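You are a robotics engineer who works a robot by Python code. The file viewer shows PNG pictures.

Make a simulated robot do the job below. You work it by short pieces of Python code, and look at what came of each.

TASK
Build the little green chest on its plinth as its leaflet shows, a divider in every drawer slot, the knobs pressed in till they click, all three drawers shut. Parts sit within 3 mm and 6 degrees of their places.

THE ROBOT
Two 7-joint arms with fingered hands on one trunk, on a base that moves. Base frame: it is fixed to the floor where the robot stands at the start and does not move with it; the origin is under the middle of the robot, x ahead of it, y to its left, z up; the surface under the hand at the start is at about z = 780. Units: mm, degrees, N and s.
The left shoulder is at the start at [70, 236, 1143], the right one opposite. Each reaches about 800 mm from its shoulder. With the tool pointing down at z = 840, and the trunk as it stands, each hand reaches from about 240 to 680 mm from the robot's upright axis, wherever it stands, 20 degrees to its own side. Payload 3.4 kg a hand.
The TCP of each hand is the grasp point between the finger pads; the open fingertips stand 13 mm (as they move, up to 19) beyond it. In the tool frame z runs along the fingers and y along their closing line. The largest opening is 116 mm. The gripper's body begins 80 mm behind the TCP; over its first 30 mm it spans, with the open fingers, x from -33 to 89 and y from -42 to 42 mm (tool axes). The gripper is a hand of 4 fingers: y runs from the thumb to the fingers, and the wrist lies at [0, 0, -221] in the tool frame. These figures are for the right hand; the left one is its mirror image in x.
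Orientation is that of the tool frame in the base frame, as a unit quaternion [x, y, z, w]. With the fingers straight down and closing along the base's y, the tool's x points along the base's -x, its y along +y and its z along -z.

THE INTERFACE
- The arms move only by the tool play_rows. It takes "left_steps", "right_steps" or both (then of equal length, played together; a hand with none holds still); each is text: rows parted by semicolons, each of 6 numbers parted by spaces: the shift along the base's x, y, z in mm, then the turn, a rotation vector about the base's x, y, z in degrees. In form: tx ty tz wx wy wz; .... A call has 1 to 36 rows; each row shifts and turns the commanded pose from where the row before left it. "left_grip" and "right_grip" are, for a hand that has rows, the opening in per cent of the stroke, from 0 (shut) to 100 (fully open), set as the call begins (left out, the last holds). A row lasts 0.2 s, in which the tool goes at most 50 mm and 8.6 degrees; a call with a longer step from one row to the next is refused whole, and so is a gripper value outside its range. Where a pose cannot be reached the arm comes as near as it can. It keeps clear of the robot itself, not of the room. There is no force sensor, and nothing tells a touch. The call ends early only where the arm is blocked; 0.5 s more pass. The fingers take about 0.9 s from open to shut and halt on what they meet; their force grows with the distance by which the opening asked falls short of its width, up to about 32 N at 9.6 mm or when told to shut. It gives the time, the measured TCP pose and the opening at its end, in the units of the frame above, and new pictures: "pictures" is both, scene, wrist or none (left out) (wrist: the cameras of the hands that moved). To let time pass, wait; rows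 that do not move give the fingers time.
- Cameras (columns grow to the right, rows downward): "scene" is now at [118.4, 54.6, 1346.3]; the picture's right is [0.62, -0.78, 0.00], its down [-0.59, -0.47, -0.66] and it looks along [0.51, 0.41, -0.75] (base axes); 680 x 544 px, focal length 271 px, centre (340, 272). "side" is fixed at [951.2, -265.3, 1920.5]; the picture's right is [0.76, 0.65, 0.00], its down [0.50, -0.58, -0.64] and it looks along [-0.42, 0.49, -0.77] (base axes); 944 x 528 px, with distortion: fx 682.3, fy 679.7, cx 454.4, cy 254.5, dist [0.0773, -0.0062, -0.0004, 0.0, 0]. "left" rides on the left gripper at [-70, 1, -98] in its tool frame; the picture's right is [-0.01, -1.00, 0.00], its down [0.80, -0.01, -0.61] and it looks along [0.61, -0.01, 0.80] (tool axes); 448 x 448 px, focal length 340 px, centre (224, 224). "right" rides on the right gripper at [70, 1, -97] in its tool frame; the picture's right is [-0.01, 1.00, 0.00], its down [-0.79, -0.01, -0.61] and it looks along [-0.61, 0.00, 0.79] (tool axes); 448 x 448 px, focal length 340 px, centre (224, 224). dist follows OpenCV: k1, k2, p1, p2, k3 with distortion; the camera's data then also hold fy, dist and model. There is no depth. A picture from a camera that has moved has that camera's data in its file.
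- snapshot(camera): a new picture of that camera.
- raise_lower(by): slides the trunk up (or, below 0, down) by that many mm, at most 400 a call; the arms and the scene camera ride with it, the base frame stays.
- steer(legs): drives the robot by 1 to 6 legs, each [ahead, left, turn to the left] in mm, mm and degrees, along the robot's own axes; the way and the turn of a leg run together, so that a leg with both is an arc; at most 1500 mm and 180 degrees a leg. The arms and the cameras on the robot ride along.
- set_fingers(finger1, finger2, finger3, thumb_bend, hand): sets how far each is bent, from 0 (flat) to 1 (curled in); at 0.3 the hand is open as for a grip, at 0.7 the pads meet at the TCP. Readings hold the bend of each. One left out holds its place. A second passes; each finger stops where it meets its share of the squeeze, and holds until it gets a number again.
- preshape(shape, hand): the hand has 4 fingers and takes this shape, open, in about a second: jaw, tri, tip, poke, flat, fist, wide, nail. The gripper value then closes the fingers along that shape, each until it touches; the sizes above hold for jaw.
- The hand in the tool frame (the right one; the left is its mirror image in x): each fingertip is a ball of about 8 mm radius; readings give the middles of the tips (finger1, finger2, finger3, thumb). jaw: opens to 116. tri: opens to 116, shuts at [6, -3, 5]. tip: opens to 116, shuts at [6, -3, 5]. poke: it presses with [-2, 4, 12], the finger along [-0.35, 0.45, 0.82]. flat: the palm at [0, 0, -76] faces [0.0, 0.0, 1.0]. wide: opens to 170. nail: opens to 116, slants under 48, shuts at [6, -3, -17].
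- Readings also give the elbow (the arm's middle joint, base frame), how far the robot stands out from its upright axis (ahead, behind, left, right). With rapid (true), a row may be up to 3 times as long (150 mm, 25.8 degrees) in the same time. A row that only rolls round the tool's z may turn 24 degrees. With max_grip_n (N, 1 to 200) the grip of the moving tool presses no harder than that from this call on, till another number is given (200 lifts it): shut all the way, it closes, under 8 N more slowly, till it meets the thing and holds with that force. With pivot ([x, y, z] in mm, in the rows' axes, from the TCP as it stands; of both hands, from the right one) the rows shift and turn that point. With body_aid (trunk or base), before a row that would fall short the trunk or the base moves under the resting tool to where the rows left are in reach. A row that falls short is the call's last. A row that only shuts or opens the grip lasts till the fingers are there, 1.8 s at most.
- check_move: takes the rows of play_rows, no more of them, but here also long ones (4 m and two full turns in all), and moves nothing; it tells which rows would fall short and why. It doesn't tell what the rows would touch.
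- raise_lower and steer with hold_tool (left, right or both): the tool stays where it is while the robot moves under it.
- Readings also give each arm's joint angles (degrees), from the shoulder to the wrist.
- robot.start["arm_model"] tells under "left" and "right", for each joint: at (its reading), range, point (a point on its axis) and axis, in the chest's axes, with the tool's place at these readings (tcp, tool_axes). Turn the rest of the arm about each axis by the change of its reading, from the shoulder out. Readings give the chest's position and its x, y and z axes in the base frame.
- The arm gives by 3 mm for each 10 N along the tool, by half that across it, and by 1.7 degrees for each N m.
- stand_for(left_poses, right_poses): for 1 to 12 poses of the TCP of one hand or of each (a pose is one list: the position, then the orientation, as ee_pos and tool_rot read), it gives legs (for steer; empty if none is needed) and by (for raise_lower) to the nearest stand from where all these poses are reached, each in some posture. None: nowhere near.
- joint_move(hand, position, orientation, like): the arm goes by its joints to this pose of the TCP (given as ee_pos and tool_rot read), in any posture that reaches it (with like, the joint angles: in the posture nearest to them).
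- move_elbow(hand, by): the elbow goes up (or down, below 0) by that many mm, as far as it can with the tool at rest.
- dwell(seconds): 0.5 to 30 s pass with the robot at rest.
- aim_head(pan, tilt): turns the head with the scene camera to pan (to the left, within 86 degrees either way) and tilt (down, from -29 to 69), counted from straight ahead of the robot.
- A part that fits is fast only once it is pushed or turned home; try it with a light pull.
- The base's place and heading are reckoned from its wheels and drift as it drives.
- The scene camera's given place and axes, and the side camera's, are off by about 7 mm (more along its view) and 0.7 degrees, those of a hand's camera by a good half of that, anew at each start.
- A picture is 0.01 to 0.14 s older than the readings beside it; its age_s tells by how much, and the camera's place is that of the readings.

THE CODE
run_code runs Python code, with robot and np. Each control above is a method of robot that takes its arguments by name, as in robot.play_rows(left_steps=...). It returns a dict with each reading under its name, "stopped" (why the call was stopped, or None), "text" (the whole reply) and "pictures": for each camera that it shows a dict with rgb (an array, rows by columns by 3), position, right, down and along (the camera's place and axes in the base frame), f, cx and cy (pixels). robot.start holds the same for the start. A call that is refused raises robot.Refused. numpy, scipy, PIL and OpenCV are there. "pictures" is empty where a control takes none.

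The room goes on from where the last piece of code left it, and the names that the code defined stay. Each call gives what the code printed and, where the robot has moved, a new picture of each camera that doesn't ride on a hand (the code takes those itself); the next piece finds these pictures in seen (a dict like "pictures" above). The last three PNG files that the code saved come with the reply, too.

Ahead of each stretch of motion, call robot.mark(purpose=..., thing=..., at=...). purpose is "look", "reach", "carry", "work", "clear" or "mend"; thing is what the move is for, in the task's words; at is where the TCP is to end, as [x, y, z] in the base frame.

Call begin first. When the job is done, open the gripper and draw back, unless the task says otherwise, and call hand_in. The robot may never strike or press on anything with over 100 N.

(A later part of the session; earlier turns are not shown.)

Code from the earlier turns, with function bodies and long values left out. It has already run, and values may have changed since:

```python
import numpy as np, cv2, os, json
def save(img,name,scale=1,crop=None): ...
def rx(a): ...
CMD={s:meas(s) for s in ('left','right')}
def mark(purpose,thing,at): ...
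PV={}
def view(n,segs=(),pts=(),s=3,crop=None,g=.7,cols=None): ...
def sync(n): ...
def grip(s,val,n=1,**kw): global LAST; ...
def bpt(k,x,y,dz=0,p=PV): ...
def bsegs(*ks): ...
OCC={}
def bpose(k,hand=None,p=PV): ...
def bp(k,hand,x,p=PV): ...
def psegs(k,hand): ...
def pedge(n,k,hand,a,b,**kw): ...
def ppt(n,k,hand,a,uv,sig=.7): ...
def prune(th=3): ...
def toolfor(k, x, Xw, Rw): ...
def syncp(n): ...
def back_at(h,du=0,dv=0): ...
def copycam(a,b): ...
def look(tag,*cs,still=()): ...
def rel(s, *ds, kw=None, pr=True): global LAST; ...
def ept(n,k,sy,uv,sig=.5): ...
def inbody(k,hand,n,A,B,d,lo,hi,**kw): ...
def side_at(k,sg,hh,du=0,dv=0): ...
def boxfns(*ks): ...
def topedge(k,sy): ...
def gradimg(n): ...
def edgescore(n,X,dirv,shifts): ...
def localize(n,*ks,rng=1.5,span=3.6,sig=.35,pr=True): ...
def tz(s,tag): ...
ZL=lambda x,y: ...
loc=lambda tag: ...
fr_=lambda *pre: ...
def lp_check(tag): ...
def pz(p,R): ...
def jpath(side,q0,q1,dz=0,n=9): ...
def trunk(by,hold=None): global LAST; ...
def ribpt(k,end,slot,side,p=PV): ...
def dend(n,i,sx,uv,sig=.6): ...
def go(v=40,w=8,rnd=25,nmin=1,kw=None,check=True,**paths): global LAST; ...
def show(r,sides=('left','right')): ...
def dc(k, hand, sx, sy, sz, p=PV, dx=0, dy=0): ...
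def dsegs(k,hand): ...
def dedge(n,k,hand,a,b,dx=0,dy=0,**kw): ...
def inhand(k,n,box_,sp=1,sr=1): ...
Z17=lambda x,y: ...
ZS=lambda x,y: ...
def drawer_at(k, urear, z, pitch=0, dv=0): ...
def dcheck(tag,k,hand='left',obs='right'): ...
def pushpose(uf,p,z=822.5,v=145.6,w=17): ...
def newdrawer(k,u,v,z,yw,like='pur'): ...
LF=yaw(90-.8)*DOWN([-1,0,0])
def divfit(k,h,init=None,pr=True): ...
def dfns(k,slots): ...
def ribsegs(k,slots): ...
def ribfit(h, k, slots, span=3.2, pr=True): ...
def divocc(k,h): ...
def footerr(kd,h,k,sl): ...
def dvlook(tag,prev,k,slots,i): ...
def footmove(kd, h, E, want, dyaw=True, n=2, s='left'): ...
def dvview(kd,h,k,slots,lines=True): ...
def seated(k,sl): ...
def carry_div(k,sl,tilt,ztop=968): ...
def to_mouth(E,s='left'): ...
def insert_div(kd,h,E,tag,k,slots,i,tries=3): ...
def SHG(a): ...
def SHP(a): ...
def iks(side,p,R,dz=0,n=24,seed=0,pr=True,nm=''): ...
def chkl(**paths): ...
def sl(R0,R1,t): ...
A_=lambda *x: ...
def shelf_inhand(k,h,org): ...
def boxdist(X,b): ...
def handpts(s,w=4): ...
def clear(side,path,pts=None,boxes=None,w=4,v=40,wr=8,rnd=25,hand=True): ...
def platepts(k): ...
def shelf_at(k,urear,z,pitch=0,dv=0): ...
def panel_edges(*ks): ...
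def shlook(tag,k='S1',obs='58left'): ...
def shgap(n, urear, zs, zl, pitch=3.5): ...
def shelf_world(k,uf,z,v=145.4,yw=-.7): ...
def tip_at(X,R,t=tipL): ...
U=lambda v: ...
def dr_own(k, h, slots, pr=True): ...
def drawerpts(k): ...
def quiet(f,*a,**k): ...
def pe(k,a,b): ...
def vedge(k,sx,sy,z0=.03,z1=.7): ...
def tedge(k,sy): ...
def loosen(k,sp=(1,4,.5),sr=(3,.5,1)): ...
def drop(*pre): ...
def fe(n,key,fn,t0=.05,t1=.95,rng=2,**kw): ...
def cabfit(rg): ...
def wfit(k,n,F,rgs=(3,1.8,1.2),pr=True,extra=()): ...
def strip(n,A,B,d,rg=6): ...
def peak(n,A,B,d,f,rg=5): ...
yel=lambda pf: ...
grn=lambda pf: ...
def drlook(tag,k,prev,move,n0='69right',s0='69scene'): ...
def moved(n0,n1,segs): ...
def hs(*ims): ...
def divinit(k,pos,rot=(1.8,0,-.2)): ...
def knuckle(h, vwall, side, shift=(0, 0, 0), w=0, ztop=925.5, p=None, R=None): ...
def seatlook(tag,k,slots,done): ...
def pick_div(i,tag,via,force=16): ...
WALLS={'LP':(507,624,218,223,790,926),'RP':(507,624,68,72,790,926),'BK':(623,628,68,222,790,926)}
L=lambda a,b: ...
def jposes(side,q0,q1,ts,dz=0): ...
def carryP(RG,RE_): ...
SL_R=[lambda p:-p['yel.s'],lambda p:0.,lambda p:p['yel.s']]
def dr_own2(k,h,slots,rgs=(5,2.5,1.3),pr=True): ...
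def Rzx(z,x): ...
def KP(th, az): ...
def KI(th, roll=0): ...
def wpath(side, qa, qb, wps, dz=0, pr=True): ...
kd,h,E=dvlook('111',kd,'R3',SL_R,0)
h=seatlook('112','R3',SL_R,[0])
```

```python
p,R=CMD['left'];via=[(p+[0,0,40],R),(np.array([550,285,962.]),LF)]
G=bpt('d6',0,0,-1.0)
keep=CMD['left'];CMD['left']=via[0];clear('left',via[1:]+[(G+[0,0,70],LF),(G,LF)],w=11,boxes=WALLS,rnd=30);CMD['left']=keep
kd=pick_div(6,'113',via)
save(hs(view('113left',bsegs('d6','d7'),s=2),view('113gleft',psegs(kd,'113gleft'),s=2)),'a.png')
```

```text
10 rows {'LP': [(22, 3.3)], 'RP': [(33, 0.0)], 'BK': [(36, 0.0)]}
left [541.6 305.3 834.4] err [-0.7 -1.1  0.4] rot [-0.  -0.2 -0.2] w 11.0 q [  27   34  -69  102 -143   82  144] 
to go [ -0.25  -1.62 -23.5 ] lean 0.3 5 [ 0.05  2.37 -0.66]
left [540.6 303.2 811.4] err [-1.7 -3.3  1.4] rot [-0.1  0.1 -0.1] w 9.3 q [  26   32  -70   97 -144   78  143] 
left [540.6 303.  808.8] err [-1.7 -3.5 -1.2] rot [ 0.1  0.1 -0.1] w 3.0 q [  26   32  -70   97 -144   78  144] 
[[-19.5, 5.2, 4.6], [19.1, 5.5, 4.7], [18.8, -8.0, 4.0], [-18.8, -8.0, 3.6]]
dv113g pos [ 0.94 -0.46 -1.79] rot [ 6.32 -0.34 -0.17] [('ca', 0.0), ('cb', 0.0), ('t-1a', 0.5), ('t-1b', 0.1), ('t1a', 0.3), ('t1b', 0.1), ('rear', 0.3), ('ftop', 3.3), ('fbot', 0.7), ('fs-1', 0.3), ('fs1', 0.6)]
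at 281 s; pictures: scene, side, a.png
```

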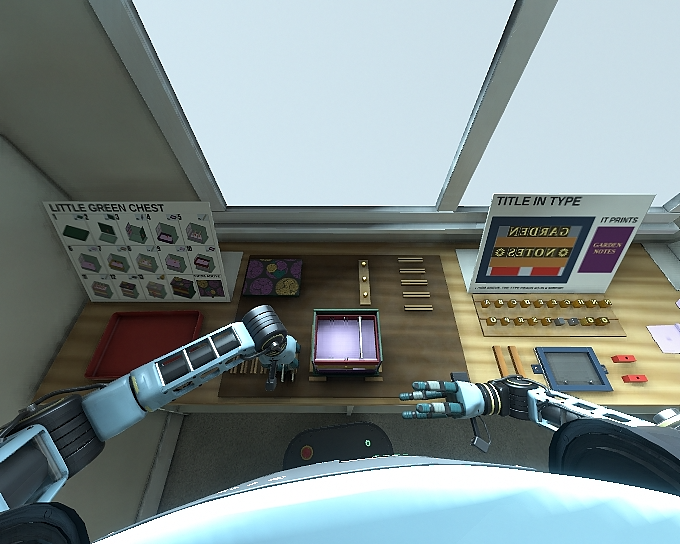

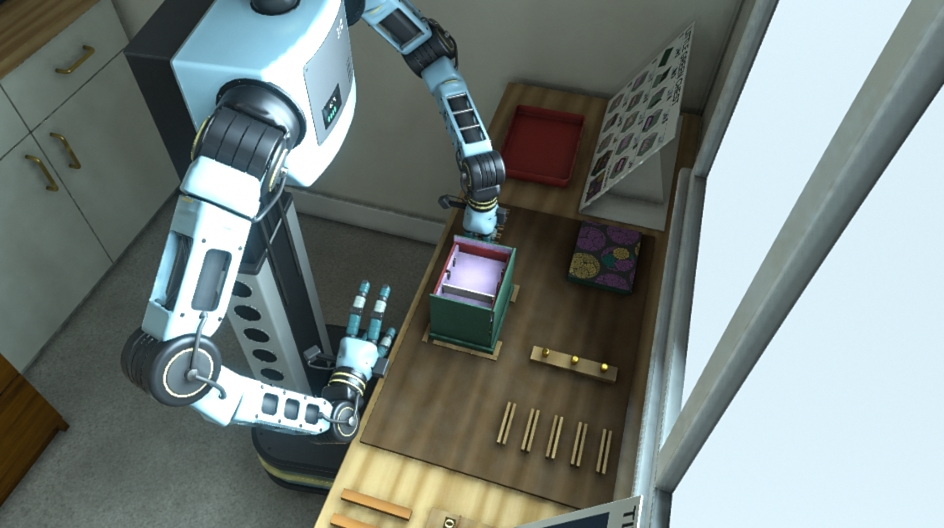

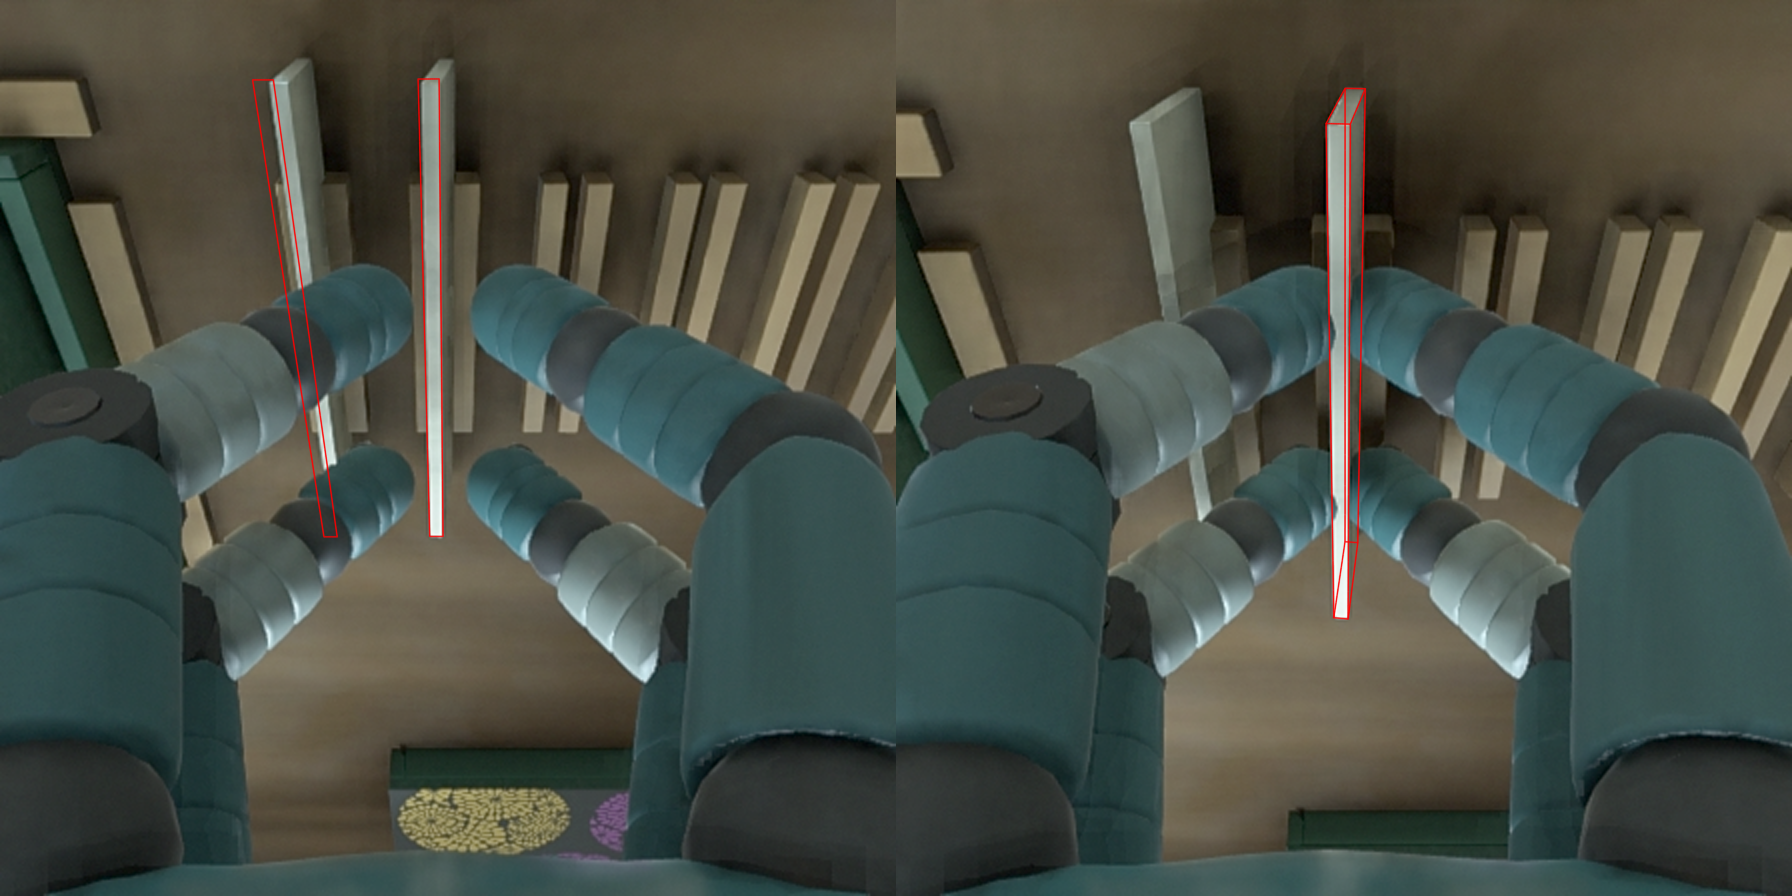

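```python
mark('carry','divider',bpt('R3',1,0,10))
rel('left',(0,1,2),(0,.8,6),(0,0,7))
look('114','left');h='114left';divfit('dv114',h,kd);kd='dv114';sync(h)
save(view(h,psegs(kd,h),s=2),'a.png')
```

```text
left [540.3 305.2 824.4] err [-1.  -0.6 -0.4] rot [ 0.  -0.  -0.2] w 2.9 q [  26   33  -69  100 -144   80  144] 
dv114 pos [ 0.86 -0.51 -1.84] rot [ 5.09 -0.3  -0.16] [('ca', 0.1), ('cb', 0.1), ('t-1a', 0.9), ('t-1b', 0.2), ('t1a', 1.2), ('t1b', 0.2), ('rear', 0.2), ('ftop', 0.5), ('fbot', 0.5), ('fs-1', 0.7), ('fs1', 1.1)]
at 282 s; pictures: scene, side, a.png
```

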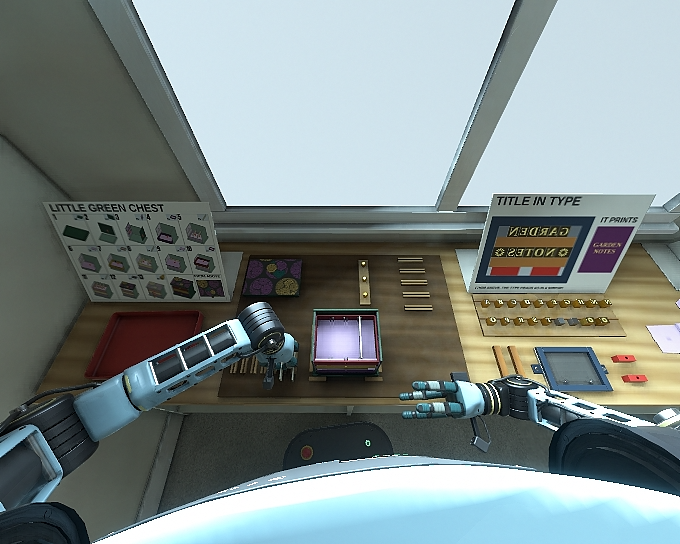

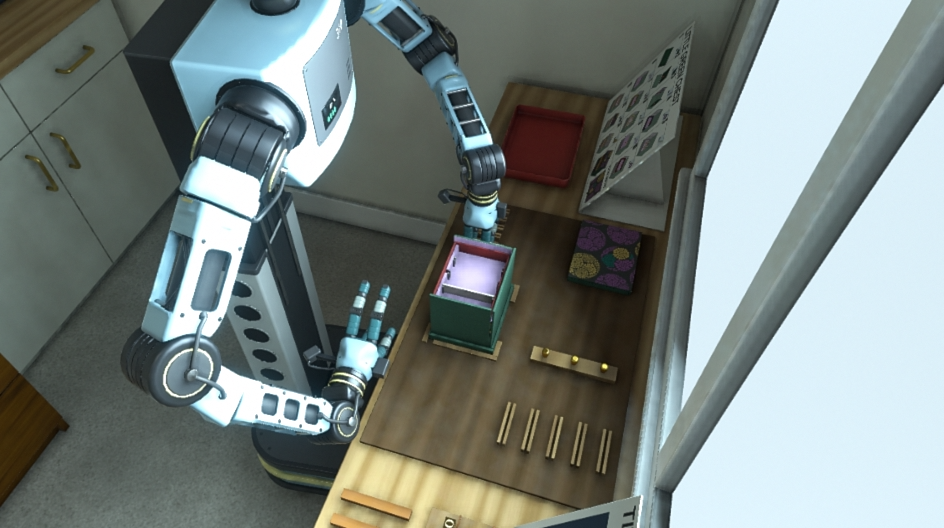

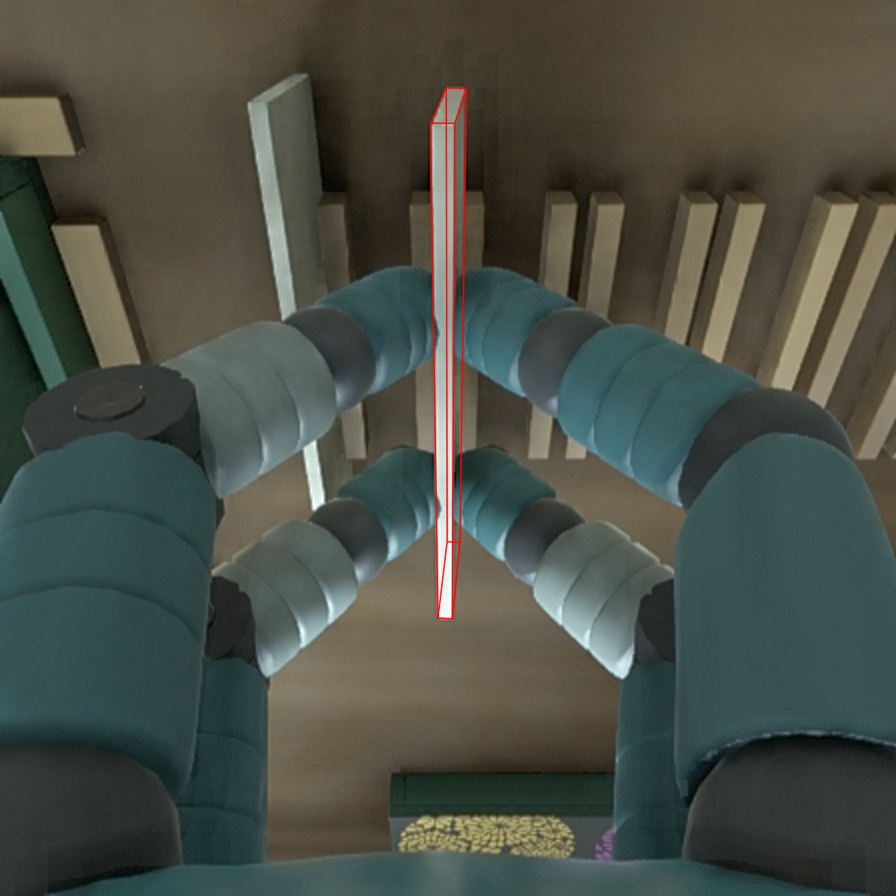

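```python
def carry2(k,sl_,tilt,kd,ztop=968):
    R=rx(tilt)*LF;s=np.sin(np.radians(tilt));F=bpt(k,.5,sl_(PV),PV['rib.dz']+13.5);t,Rb=bpose(kd);foot=t+Rb@[0,0,PV['DV.H']];T=F-R.apply(foot);p0=CMD['left'][0]
    mark('carry','divider',T+[2,0,-20]);zt=max(ztop,T[2]+25);up=T+[0,-s*min(zt-T[2],70)*.6,zt-T[2]]
    path=[(np.array([p0[0]+3,p0[1]+(4 if p0[1]<290 else 0),905]),LF),(np.array([552,min(272,p0[1]),zt]),rx(tilt*.3)*LF),(up,R),(T+(up-T)*.5,R),(T,R)]
    clear('left',path,pts=np.array([foot+[x,0,0] for x in (-50,0,50)]),boxes=WALLS);go(left=path,v=40,rnd=25)
PV['R3.u'],PV['R3.v']=565.3,145.8
carry2('R3',SL_R[1],-4.4,kd)
kd,h,E=dvlook('115',kd,'R3',SL_R,1)
save(hs(view(h,ribsegs('R3',SL_R)+psegs(kd,h)+bsegs('R3'),s=2),view(h,s=2)),'a.png');save(dvview(kd,h,'R3',SL_R),'b.png')
```

```text
10 rows {'LP': [(21, 6.3), (29, 6.5)], 'BK': [(7, 9.5), (32, 10.0)]}
left [566.  143.  941.6] err [ 1.  -1.9  2.7] rot [ 0.1 -0.   0. ] w 2.9 q [  38    9  -70   97 -139   97  156] 
R3 [564.71 145.5   -0.7  910.24] 17 edges rms 1.21
foot front [-0.86 -1.23 16.56] rear [-0.86 -1.19 15.7 ] lean 1.1 slip z -1.8
at 285 s; pictures: scene, side, a.png, b.png
```

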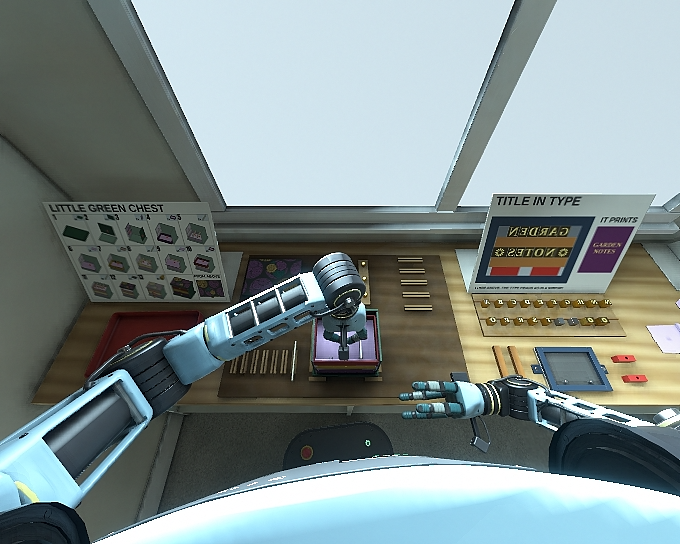

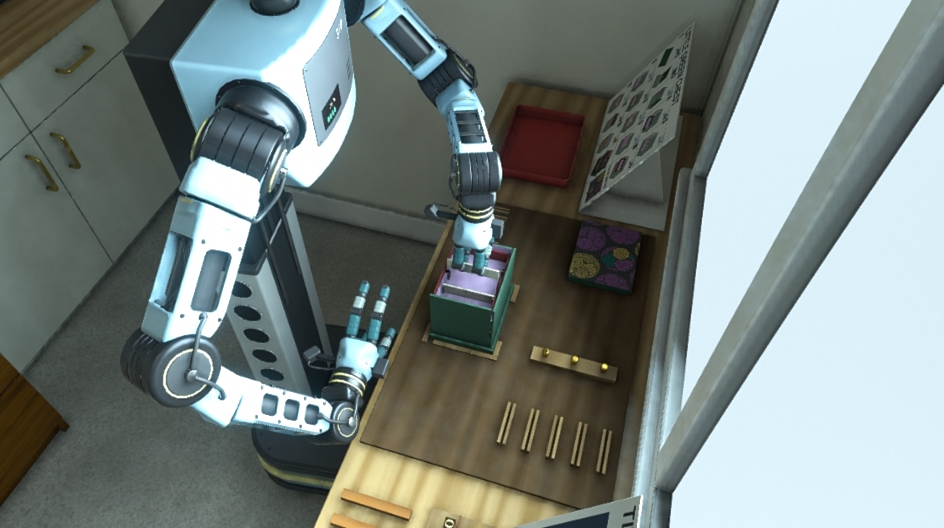

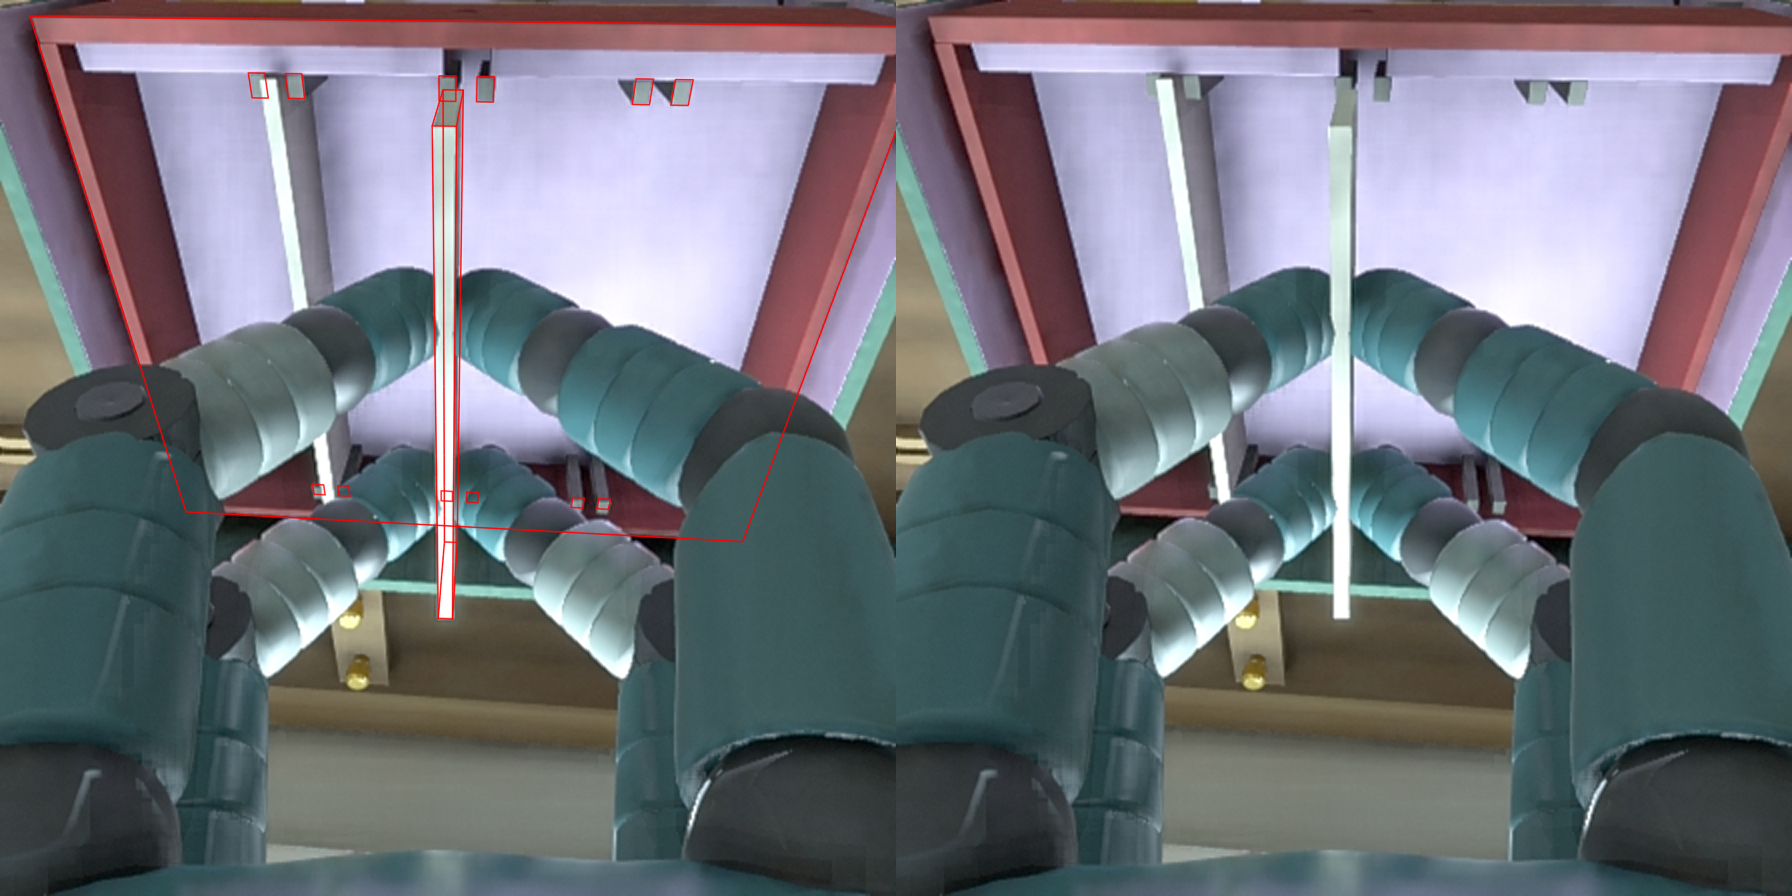

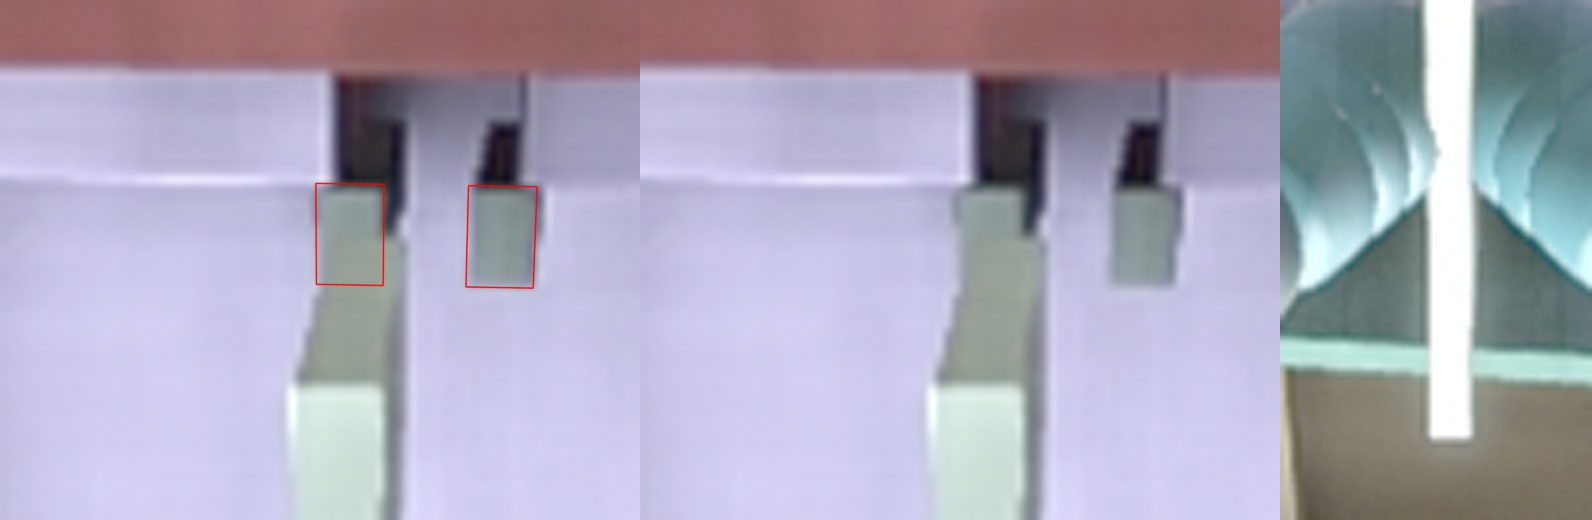

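```python
rel('left',(.2,.8,-4,0,0,-.15),(.1,.35,-5.5,0,0,-.05),(0,0,-3.2))
kd,h,E=dvlook('116',kd,'R3',SL_R,1)
save(dvview(kd,h,'R3',SL_R),'b.png')
```

```text
left [565.8 146.9 928.9] err [-0.7  1.8  0.3] rot [ 0.1 -0.1  0.1] w 2.9 q [  38    9  -71   96 -140   96  156] 
R3 [564.55 145.75  -0.68 910.16] 14 edges rms 1.27
foot front [-0.56  0.89  3.65] rear [-0.56  1.15  2.88] lean 1.7 slip z -1.6
at 286 s; pictures: scene, side, b.png
```

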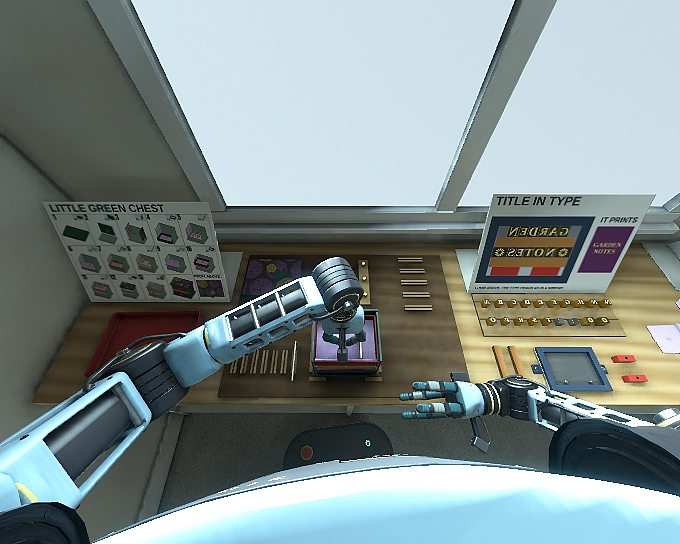

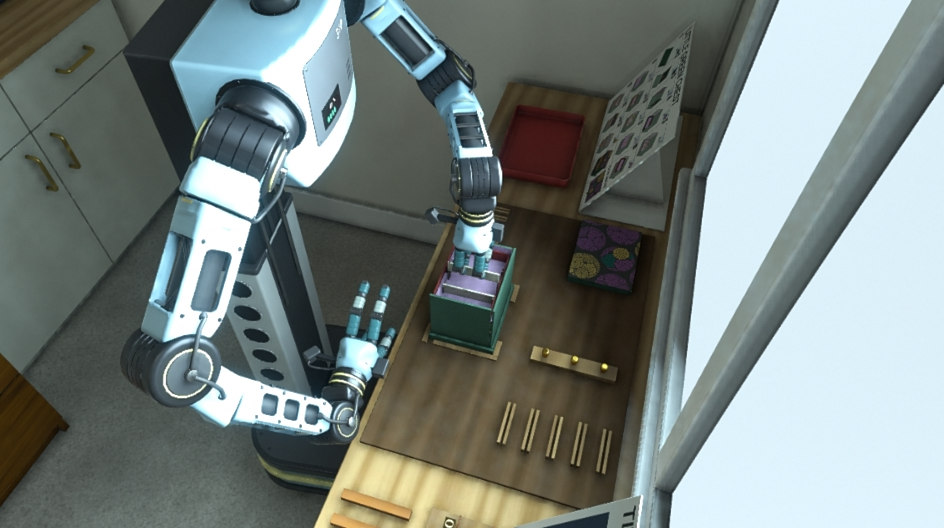

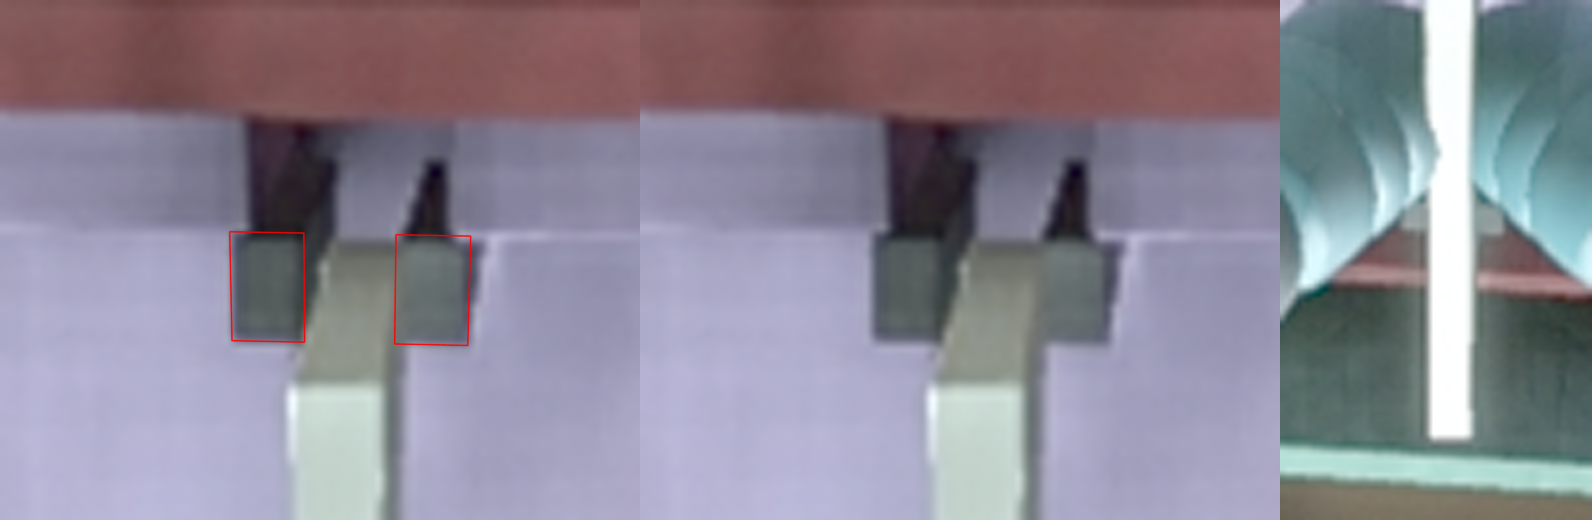

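```python
rel('left',(0,-.55,0))
kd,h,E=dvlook('117',kd,'R3',SL_R,1)
save(dvview(kd,h,'R3',SL_R),'b.png')
```

```text
left [565.7 146.8 928.7] err [-0.5  0.7  0.2] rot [ 0.1 -0.2 -0.2] w 2.9 q [  38    9  -71   96 -140   95  156] 
R3 [564.58 145.71  -0.75 910.14] 14 edges rms 0.97
foot front [-0.61  0.74  3.5 ] rear [-0.61  1.08  2.76] lean 1.8 slip z -1.6
at 286 s; pictures: scene, side, b.png
```

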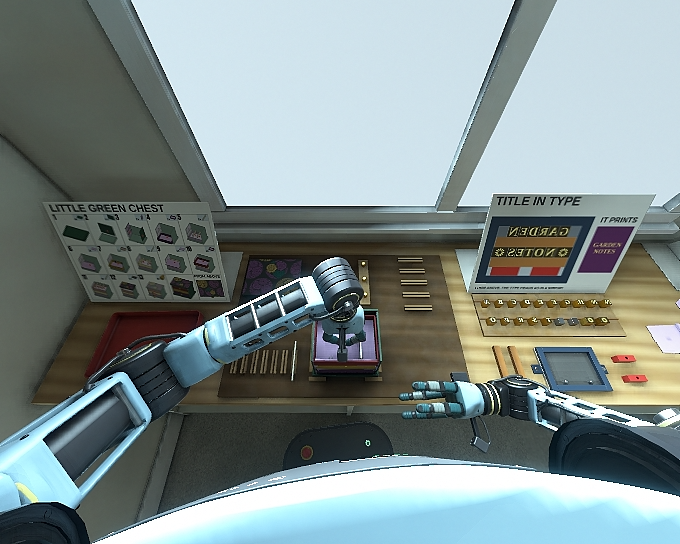

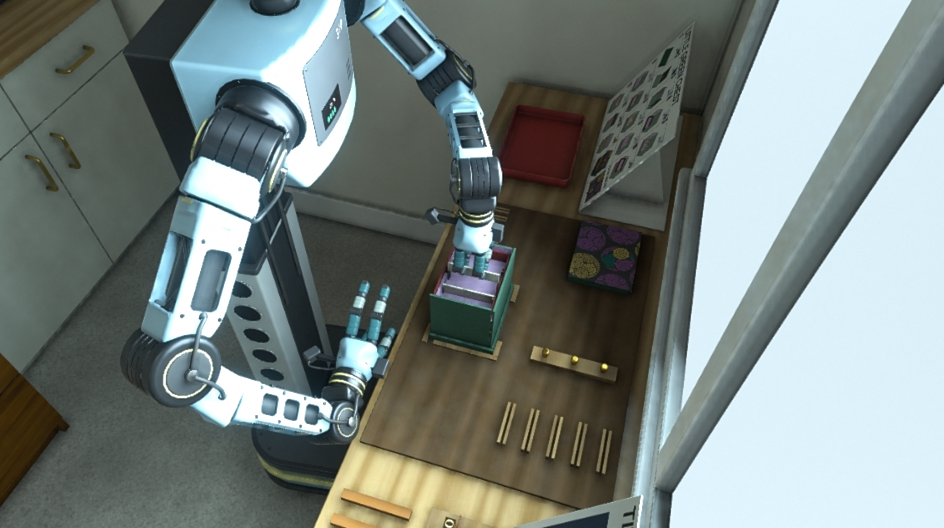

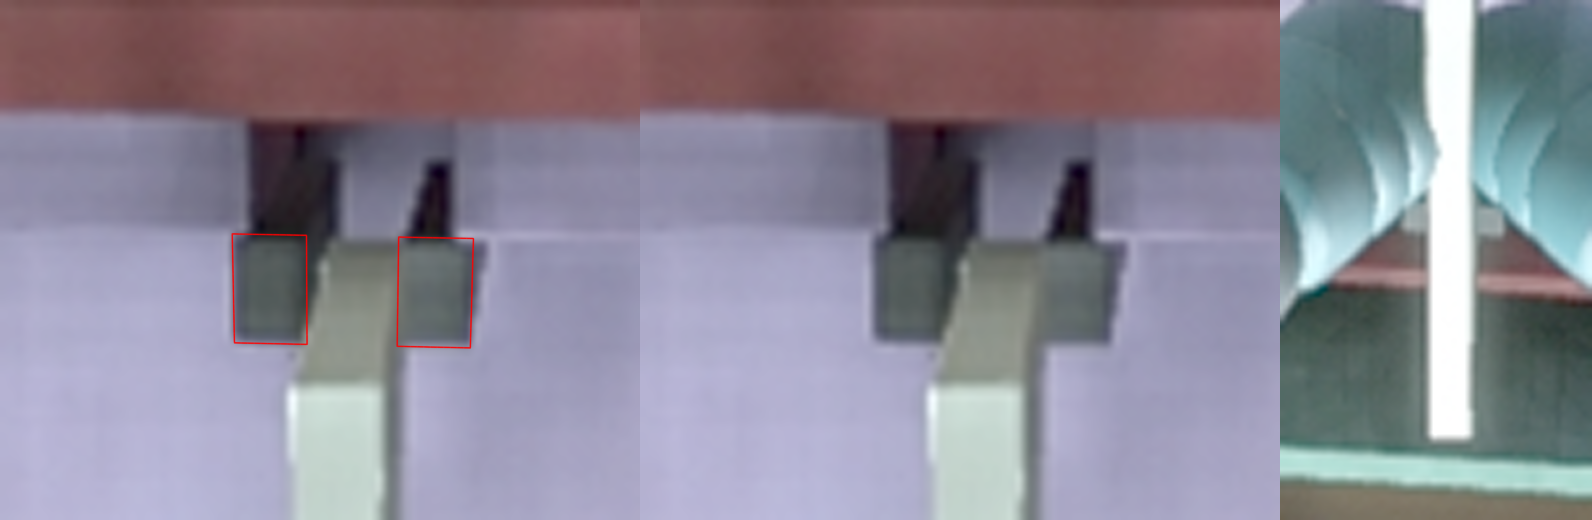

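```python
rel('left',(.25,-.4,-.2),(0,0,-1.5),(0,0,-2.5),(0,0,-3))
kd,h,E=dvlook('118',kd,'R3',SL_R,1)
save(dvview(kd,h,'R3',SL_R),'b.png')
```

```text
left [564.3 144.3 920.1] err [-2.1 -1.8 -1. ] rot [ 0.1 -0.2 -0.1] w 2.9 q [  37    9  -71   95 -140   94  155] 
R3 [565.04 144.91  -0.73 910.43] 14 edges rms 1.16
foot front [-1.42 -0.1  -5.27] rear [-1.43 -0.38 -5.45] lean 1.3 slip z -2.1
at 288 s; pictures: scene, side, b.png
```

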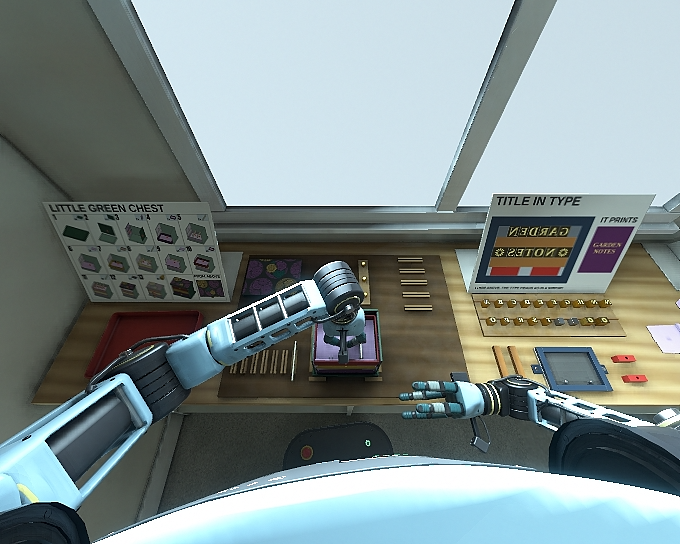

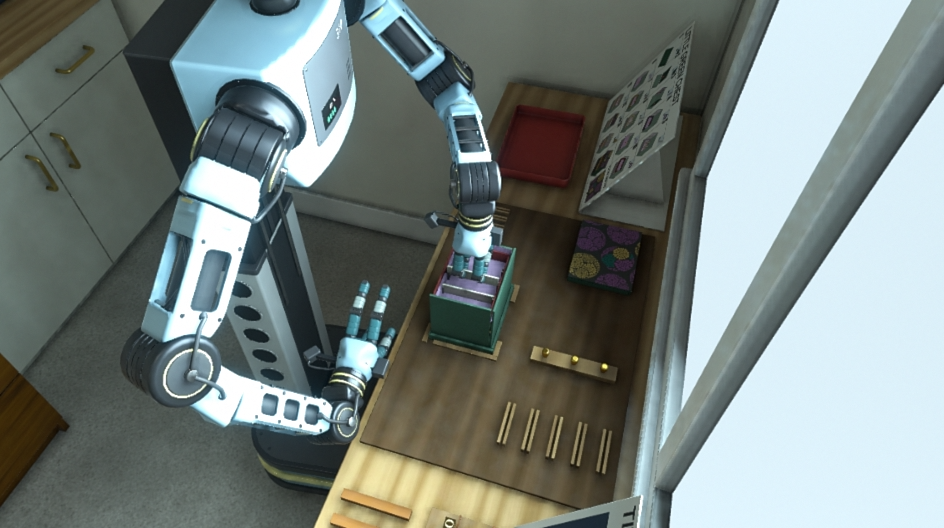

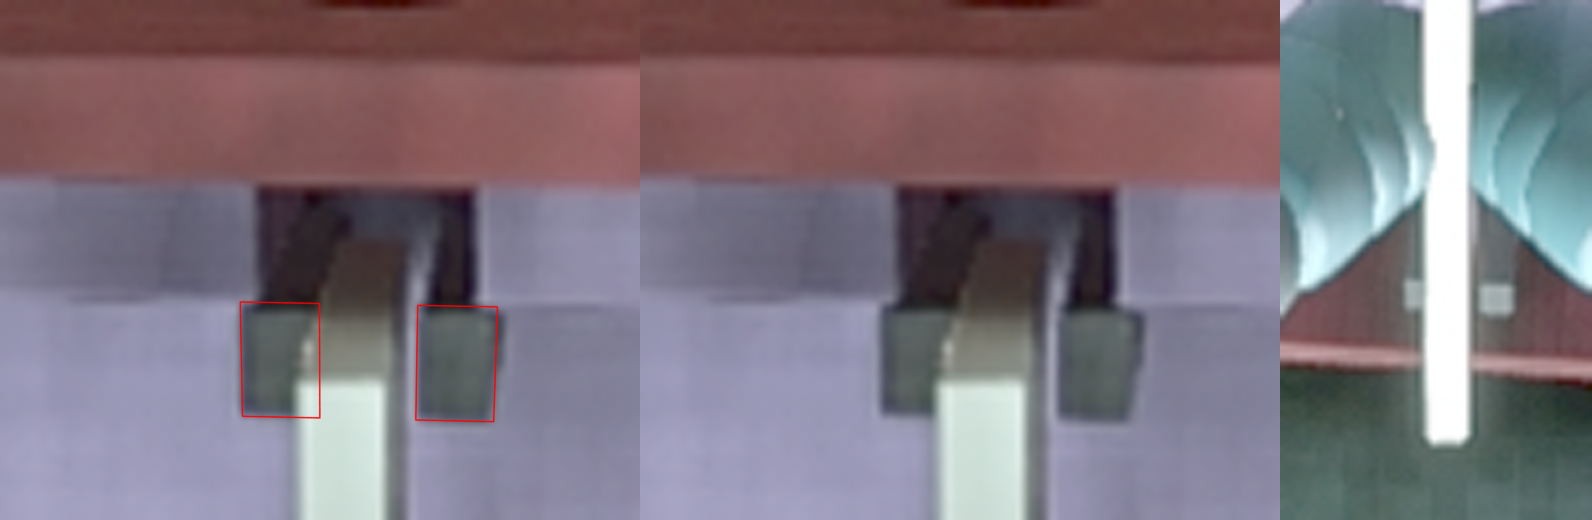

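```python
rel('left',(.5,.1,-2),(.3,0,-2.5))
kd,h,E=dvlook('119',kd,'R3',SL_R,1)
mark('clear','divider',CMD['left'][0]+[0,0,35])
grip('left',8.5,n=5)
h=seatlook('120','R3',SL_R,[0,1])
```

```text
left [566.2 143.8 915. ] err [-0.5 -0.7 -0.2] rot [-0.   0.  -0.1] w 2.9 q [  37    9  -72   94 -140   93  155] 
R3 [564.83 145.32  -0.7  910.13] 14 edges rms 1.07
foot front [-0.12  0.1  -9.57] rear [-0.13 -0.38 -9.74] lean 1.3 slip z -2.1
left [566.1 143.9 914.8] err [-0.8 -1.  -0.3] rot [ 0.1  0.1 -0.1] w 9.4 q [  37    9  -72   94 -140   93  155] 
[[-19.4, 12.4, 4.5], [19.2, 13.0, 4.9], [19.0, -13.7, 5.4], [-19.4, -12.8, 5.2]]
R3 [564.8  145.67  -0.66 910.16] 16 edges rms 0.98
at 290 s; pictures: scene, side, a.png
```

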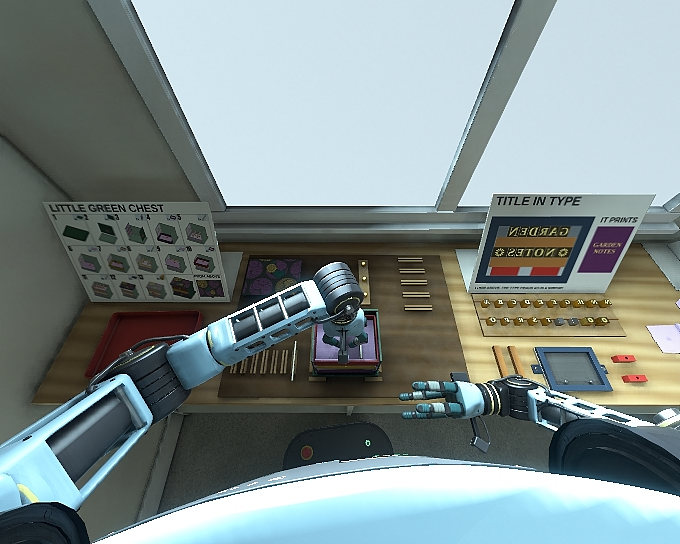

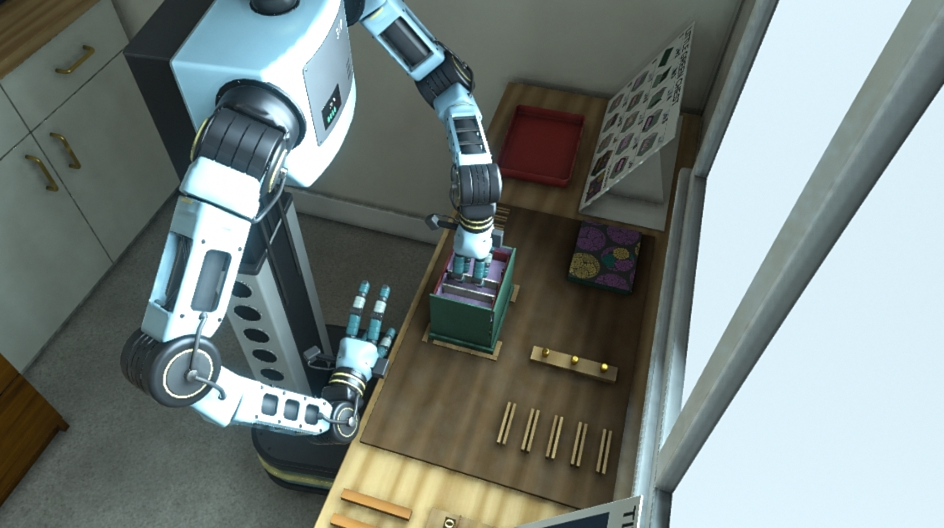

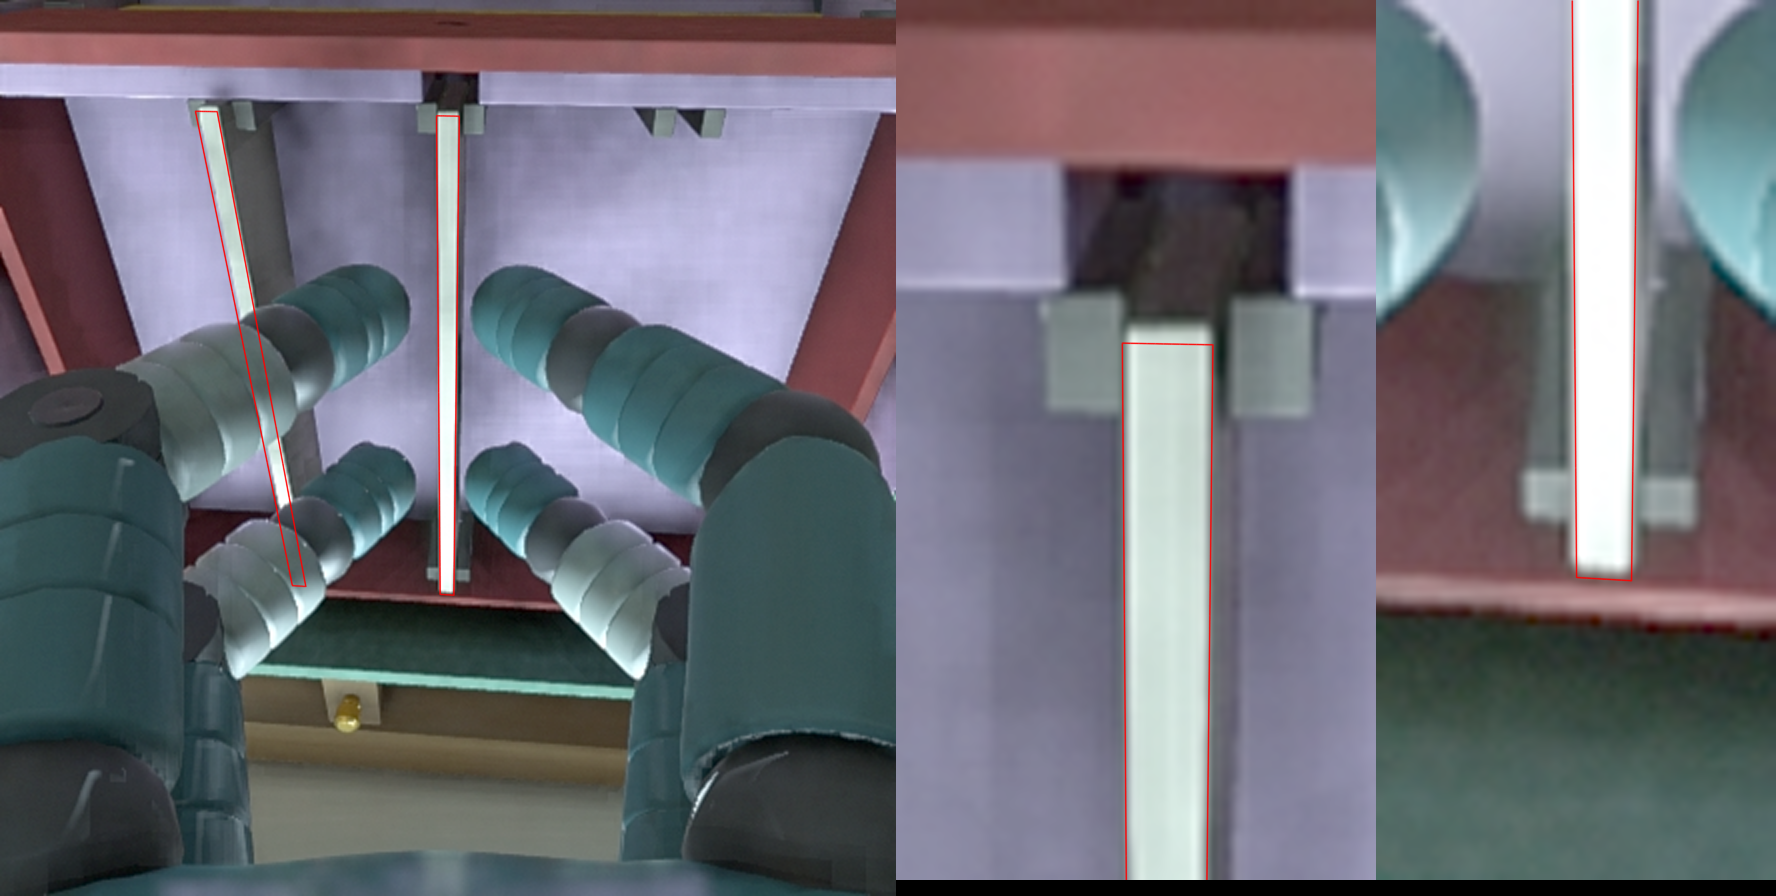

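```python
p,R=CMD['left'];via=[(p+[0,1.5,44],R),(np.array([548,286,962.]),LF)]
G=bpt('d7',0,0,-1.0);print(G)
keep=CMD['left'];CMD['left']=via[0];clear('left',via[1:]+[(G+[0,0,70],LF),(G,LF)],w=11,boxes=WALLS,rnd=30);CMD['left']=keep
mark('reach','divider',G)
go(left=via+[(G+[0,1,70],LF),(G+[0,0,24],LF)],v=42,rnd=30)
look('121','left');h='121left';OCC[h]=[]
save(view(h,bsegs('d7','flo','lid'),s=2),'a.png')
```

```text
[542.06 280.45 810.02]
9 rows {'LP': [(8, 8.1)], 'BK': [(38, 0.0)]}
left [541.6 279.3 834.1] err [-0.5 -1.2  0.1] rot [ 0.1 -0.1 -0.3] w 9.6 q [  28   30  -71  100 -144   83  147]
at 293 s; pictures: scene, side, a.png
```

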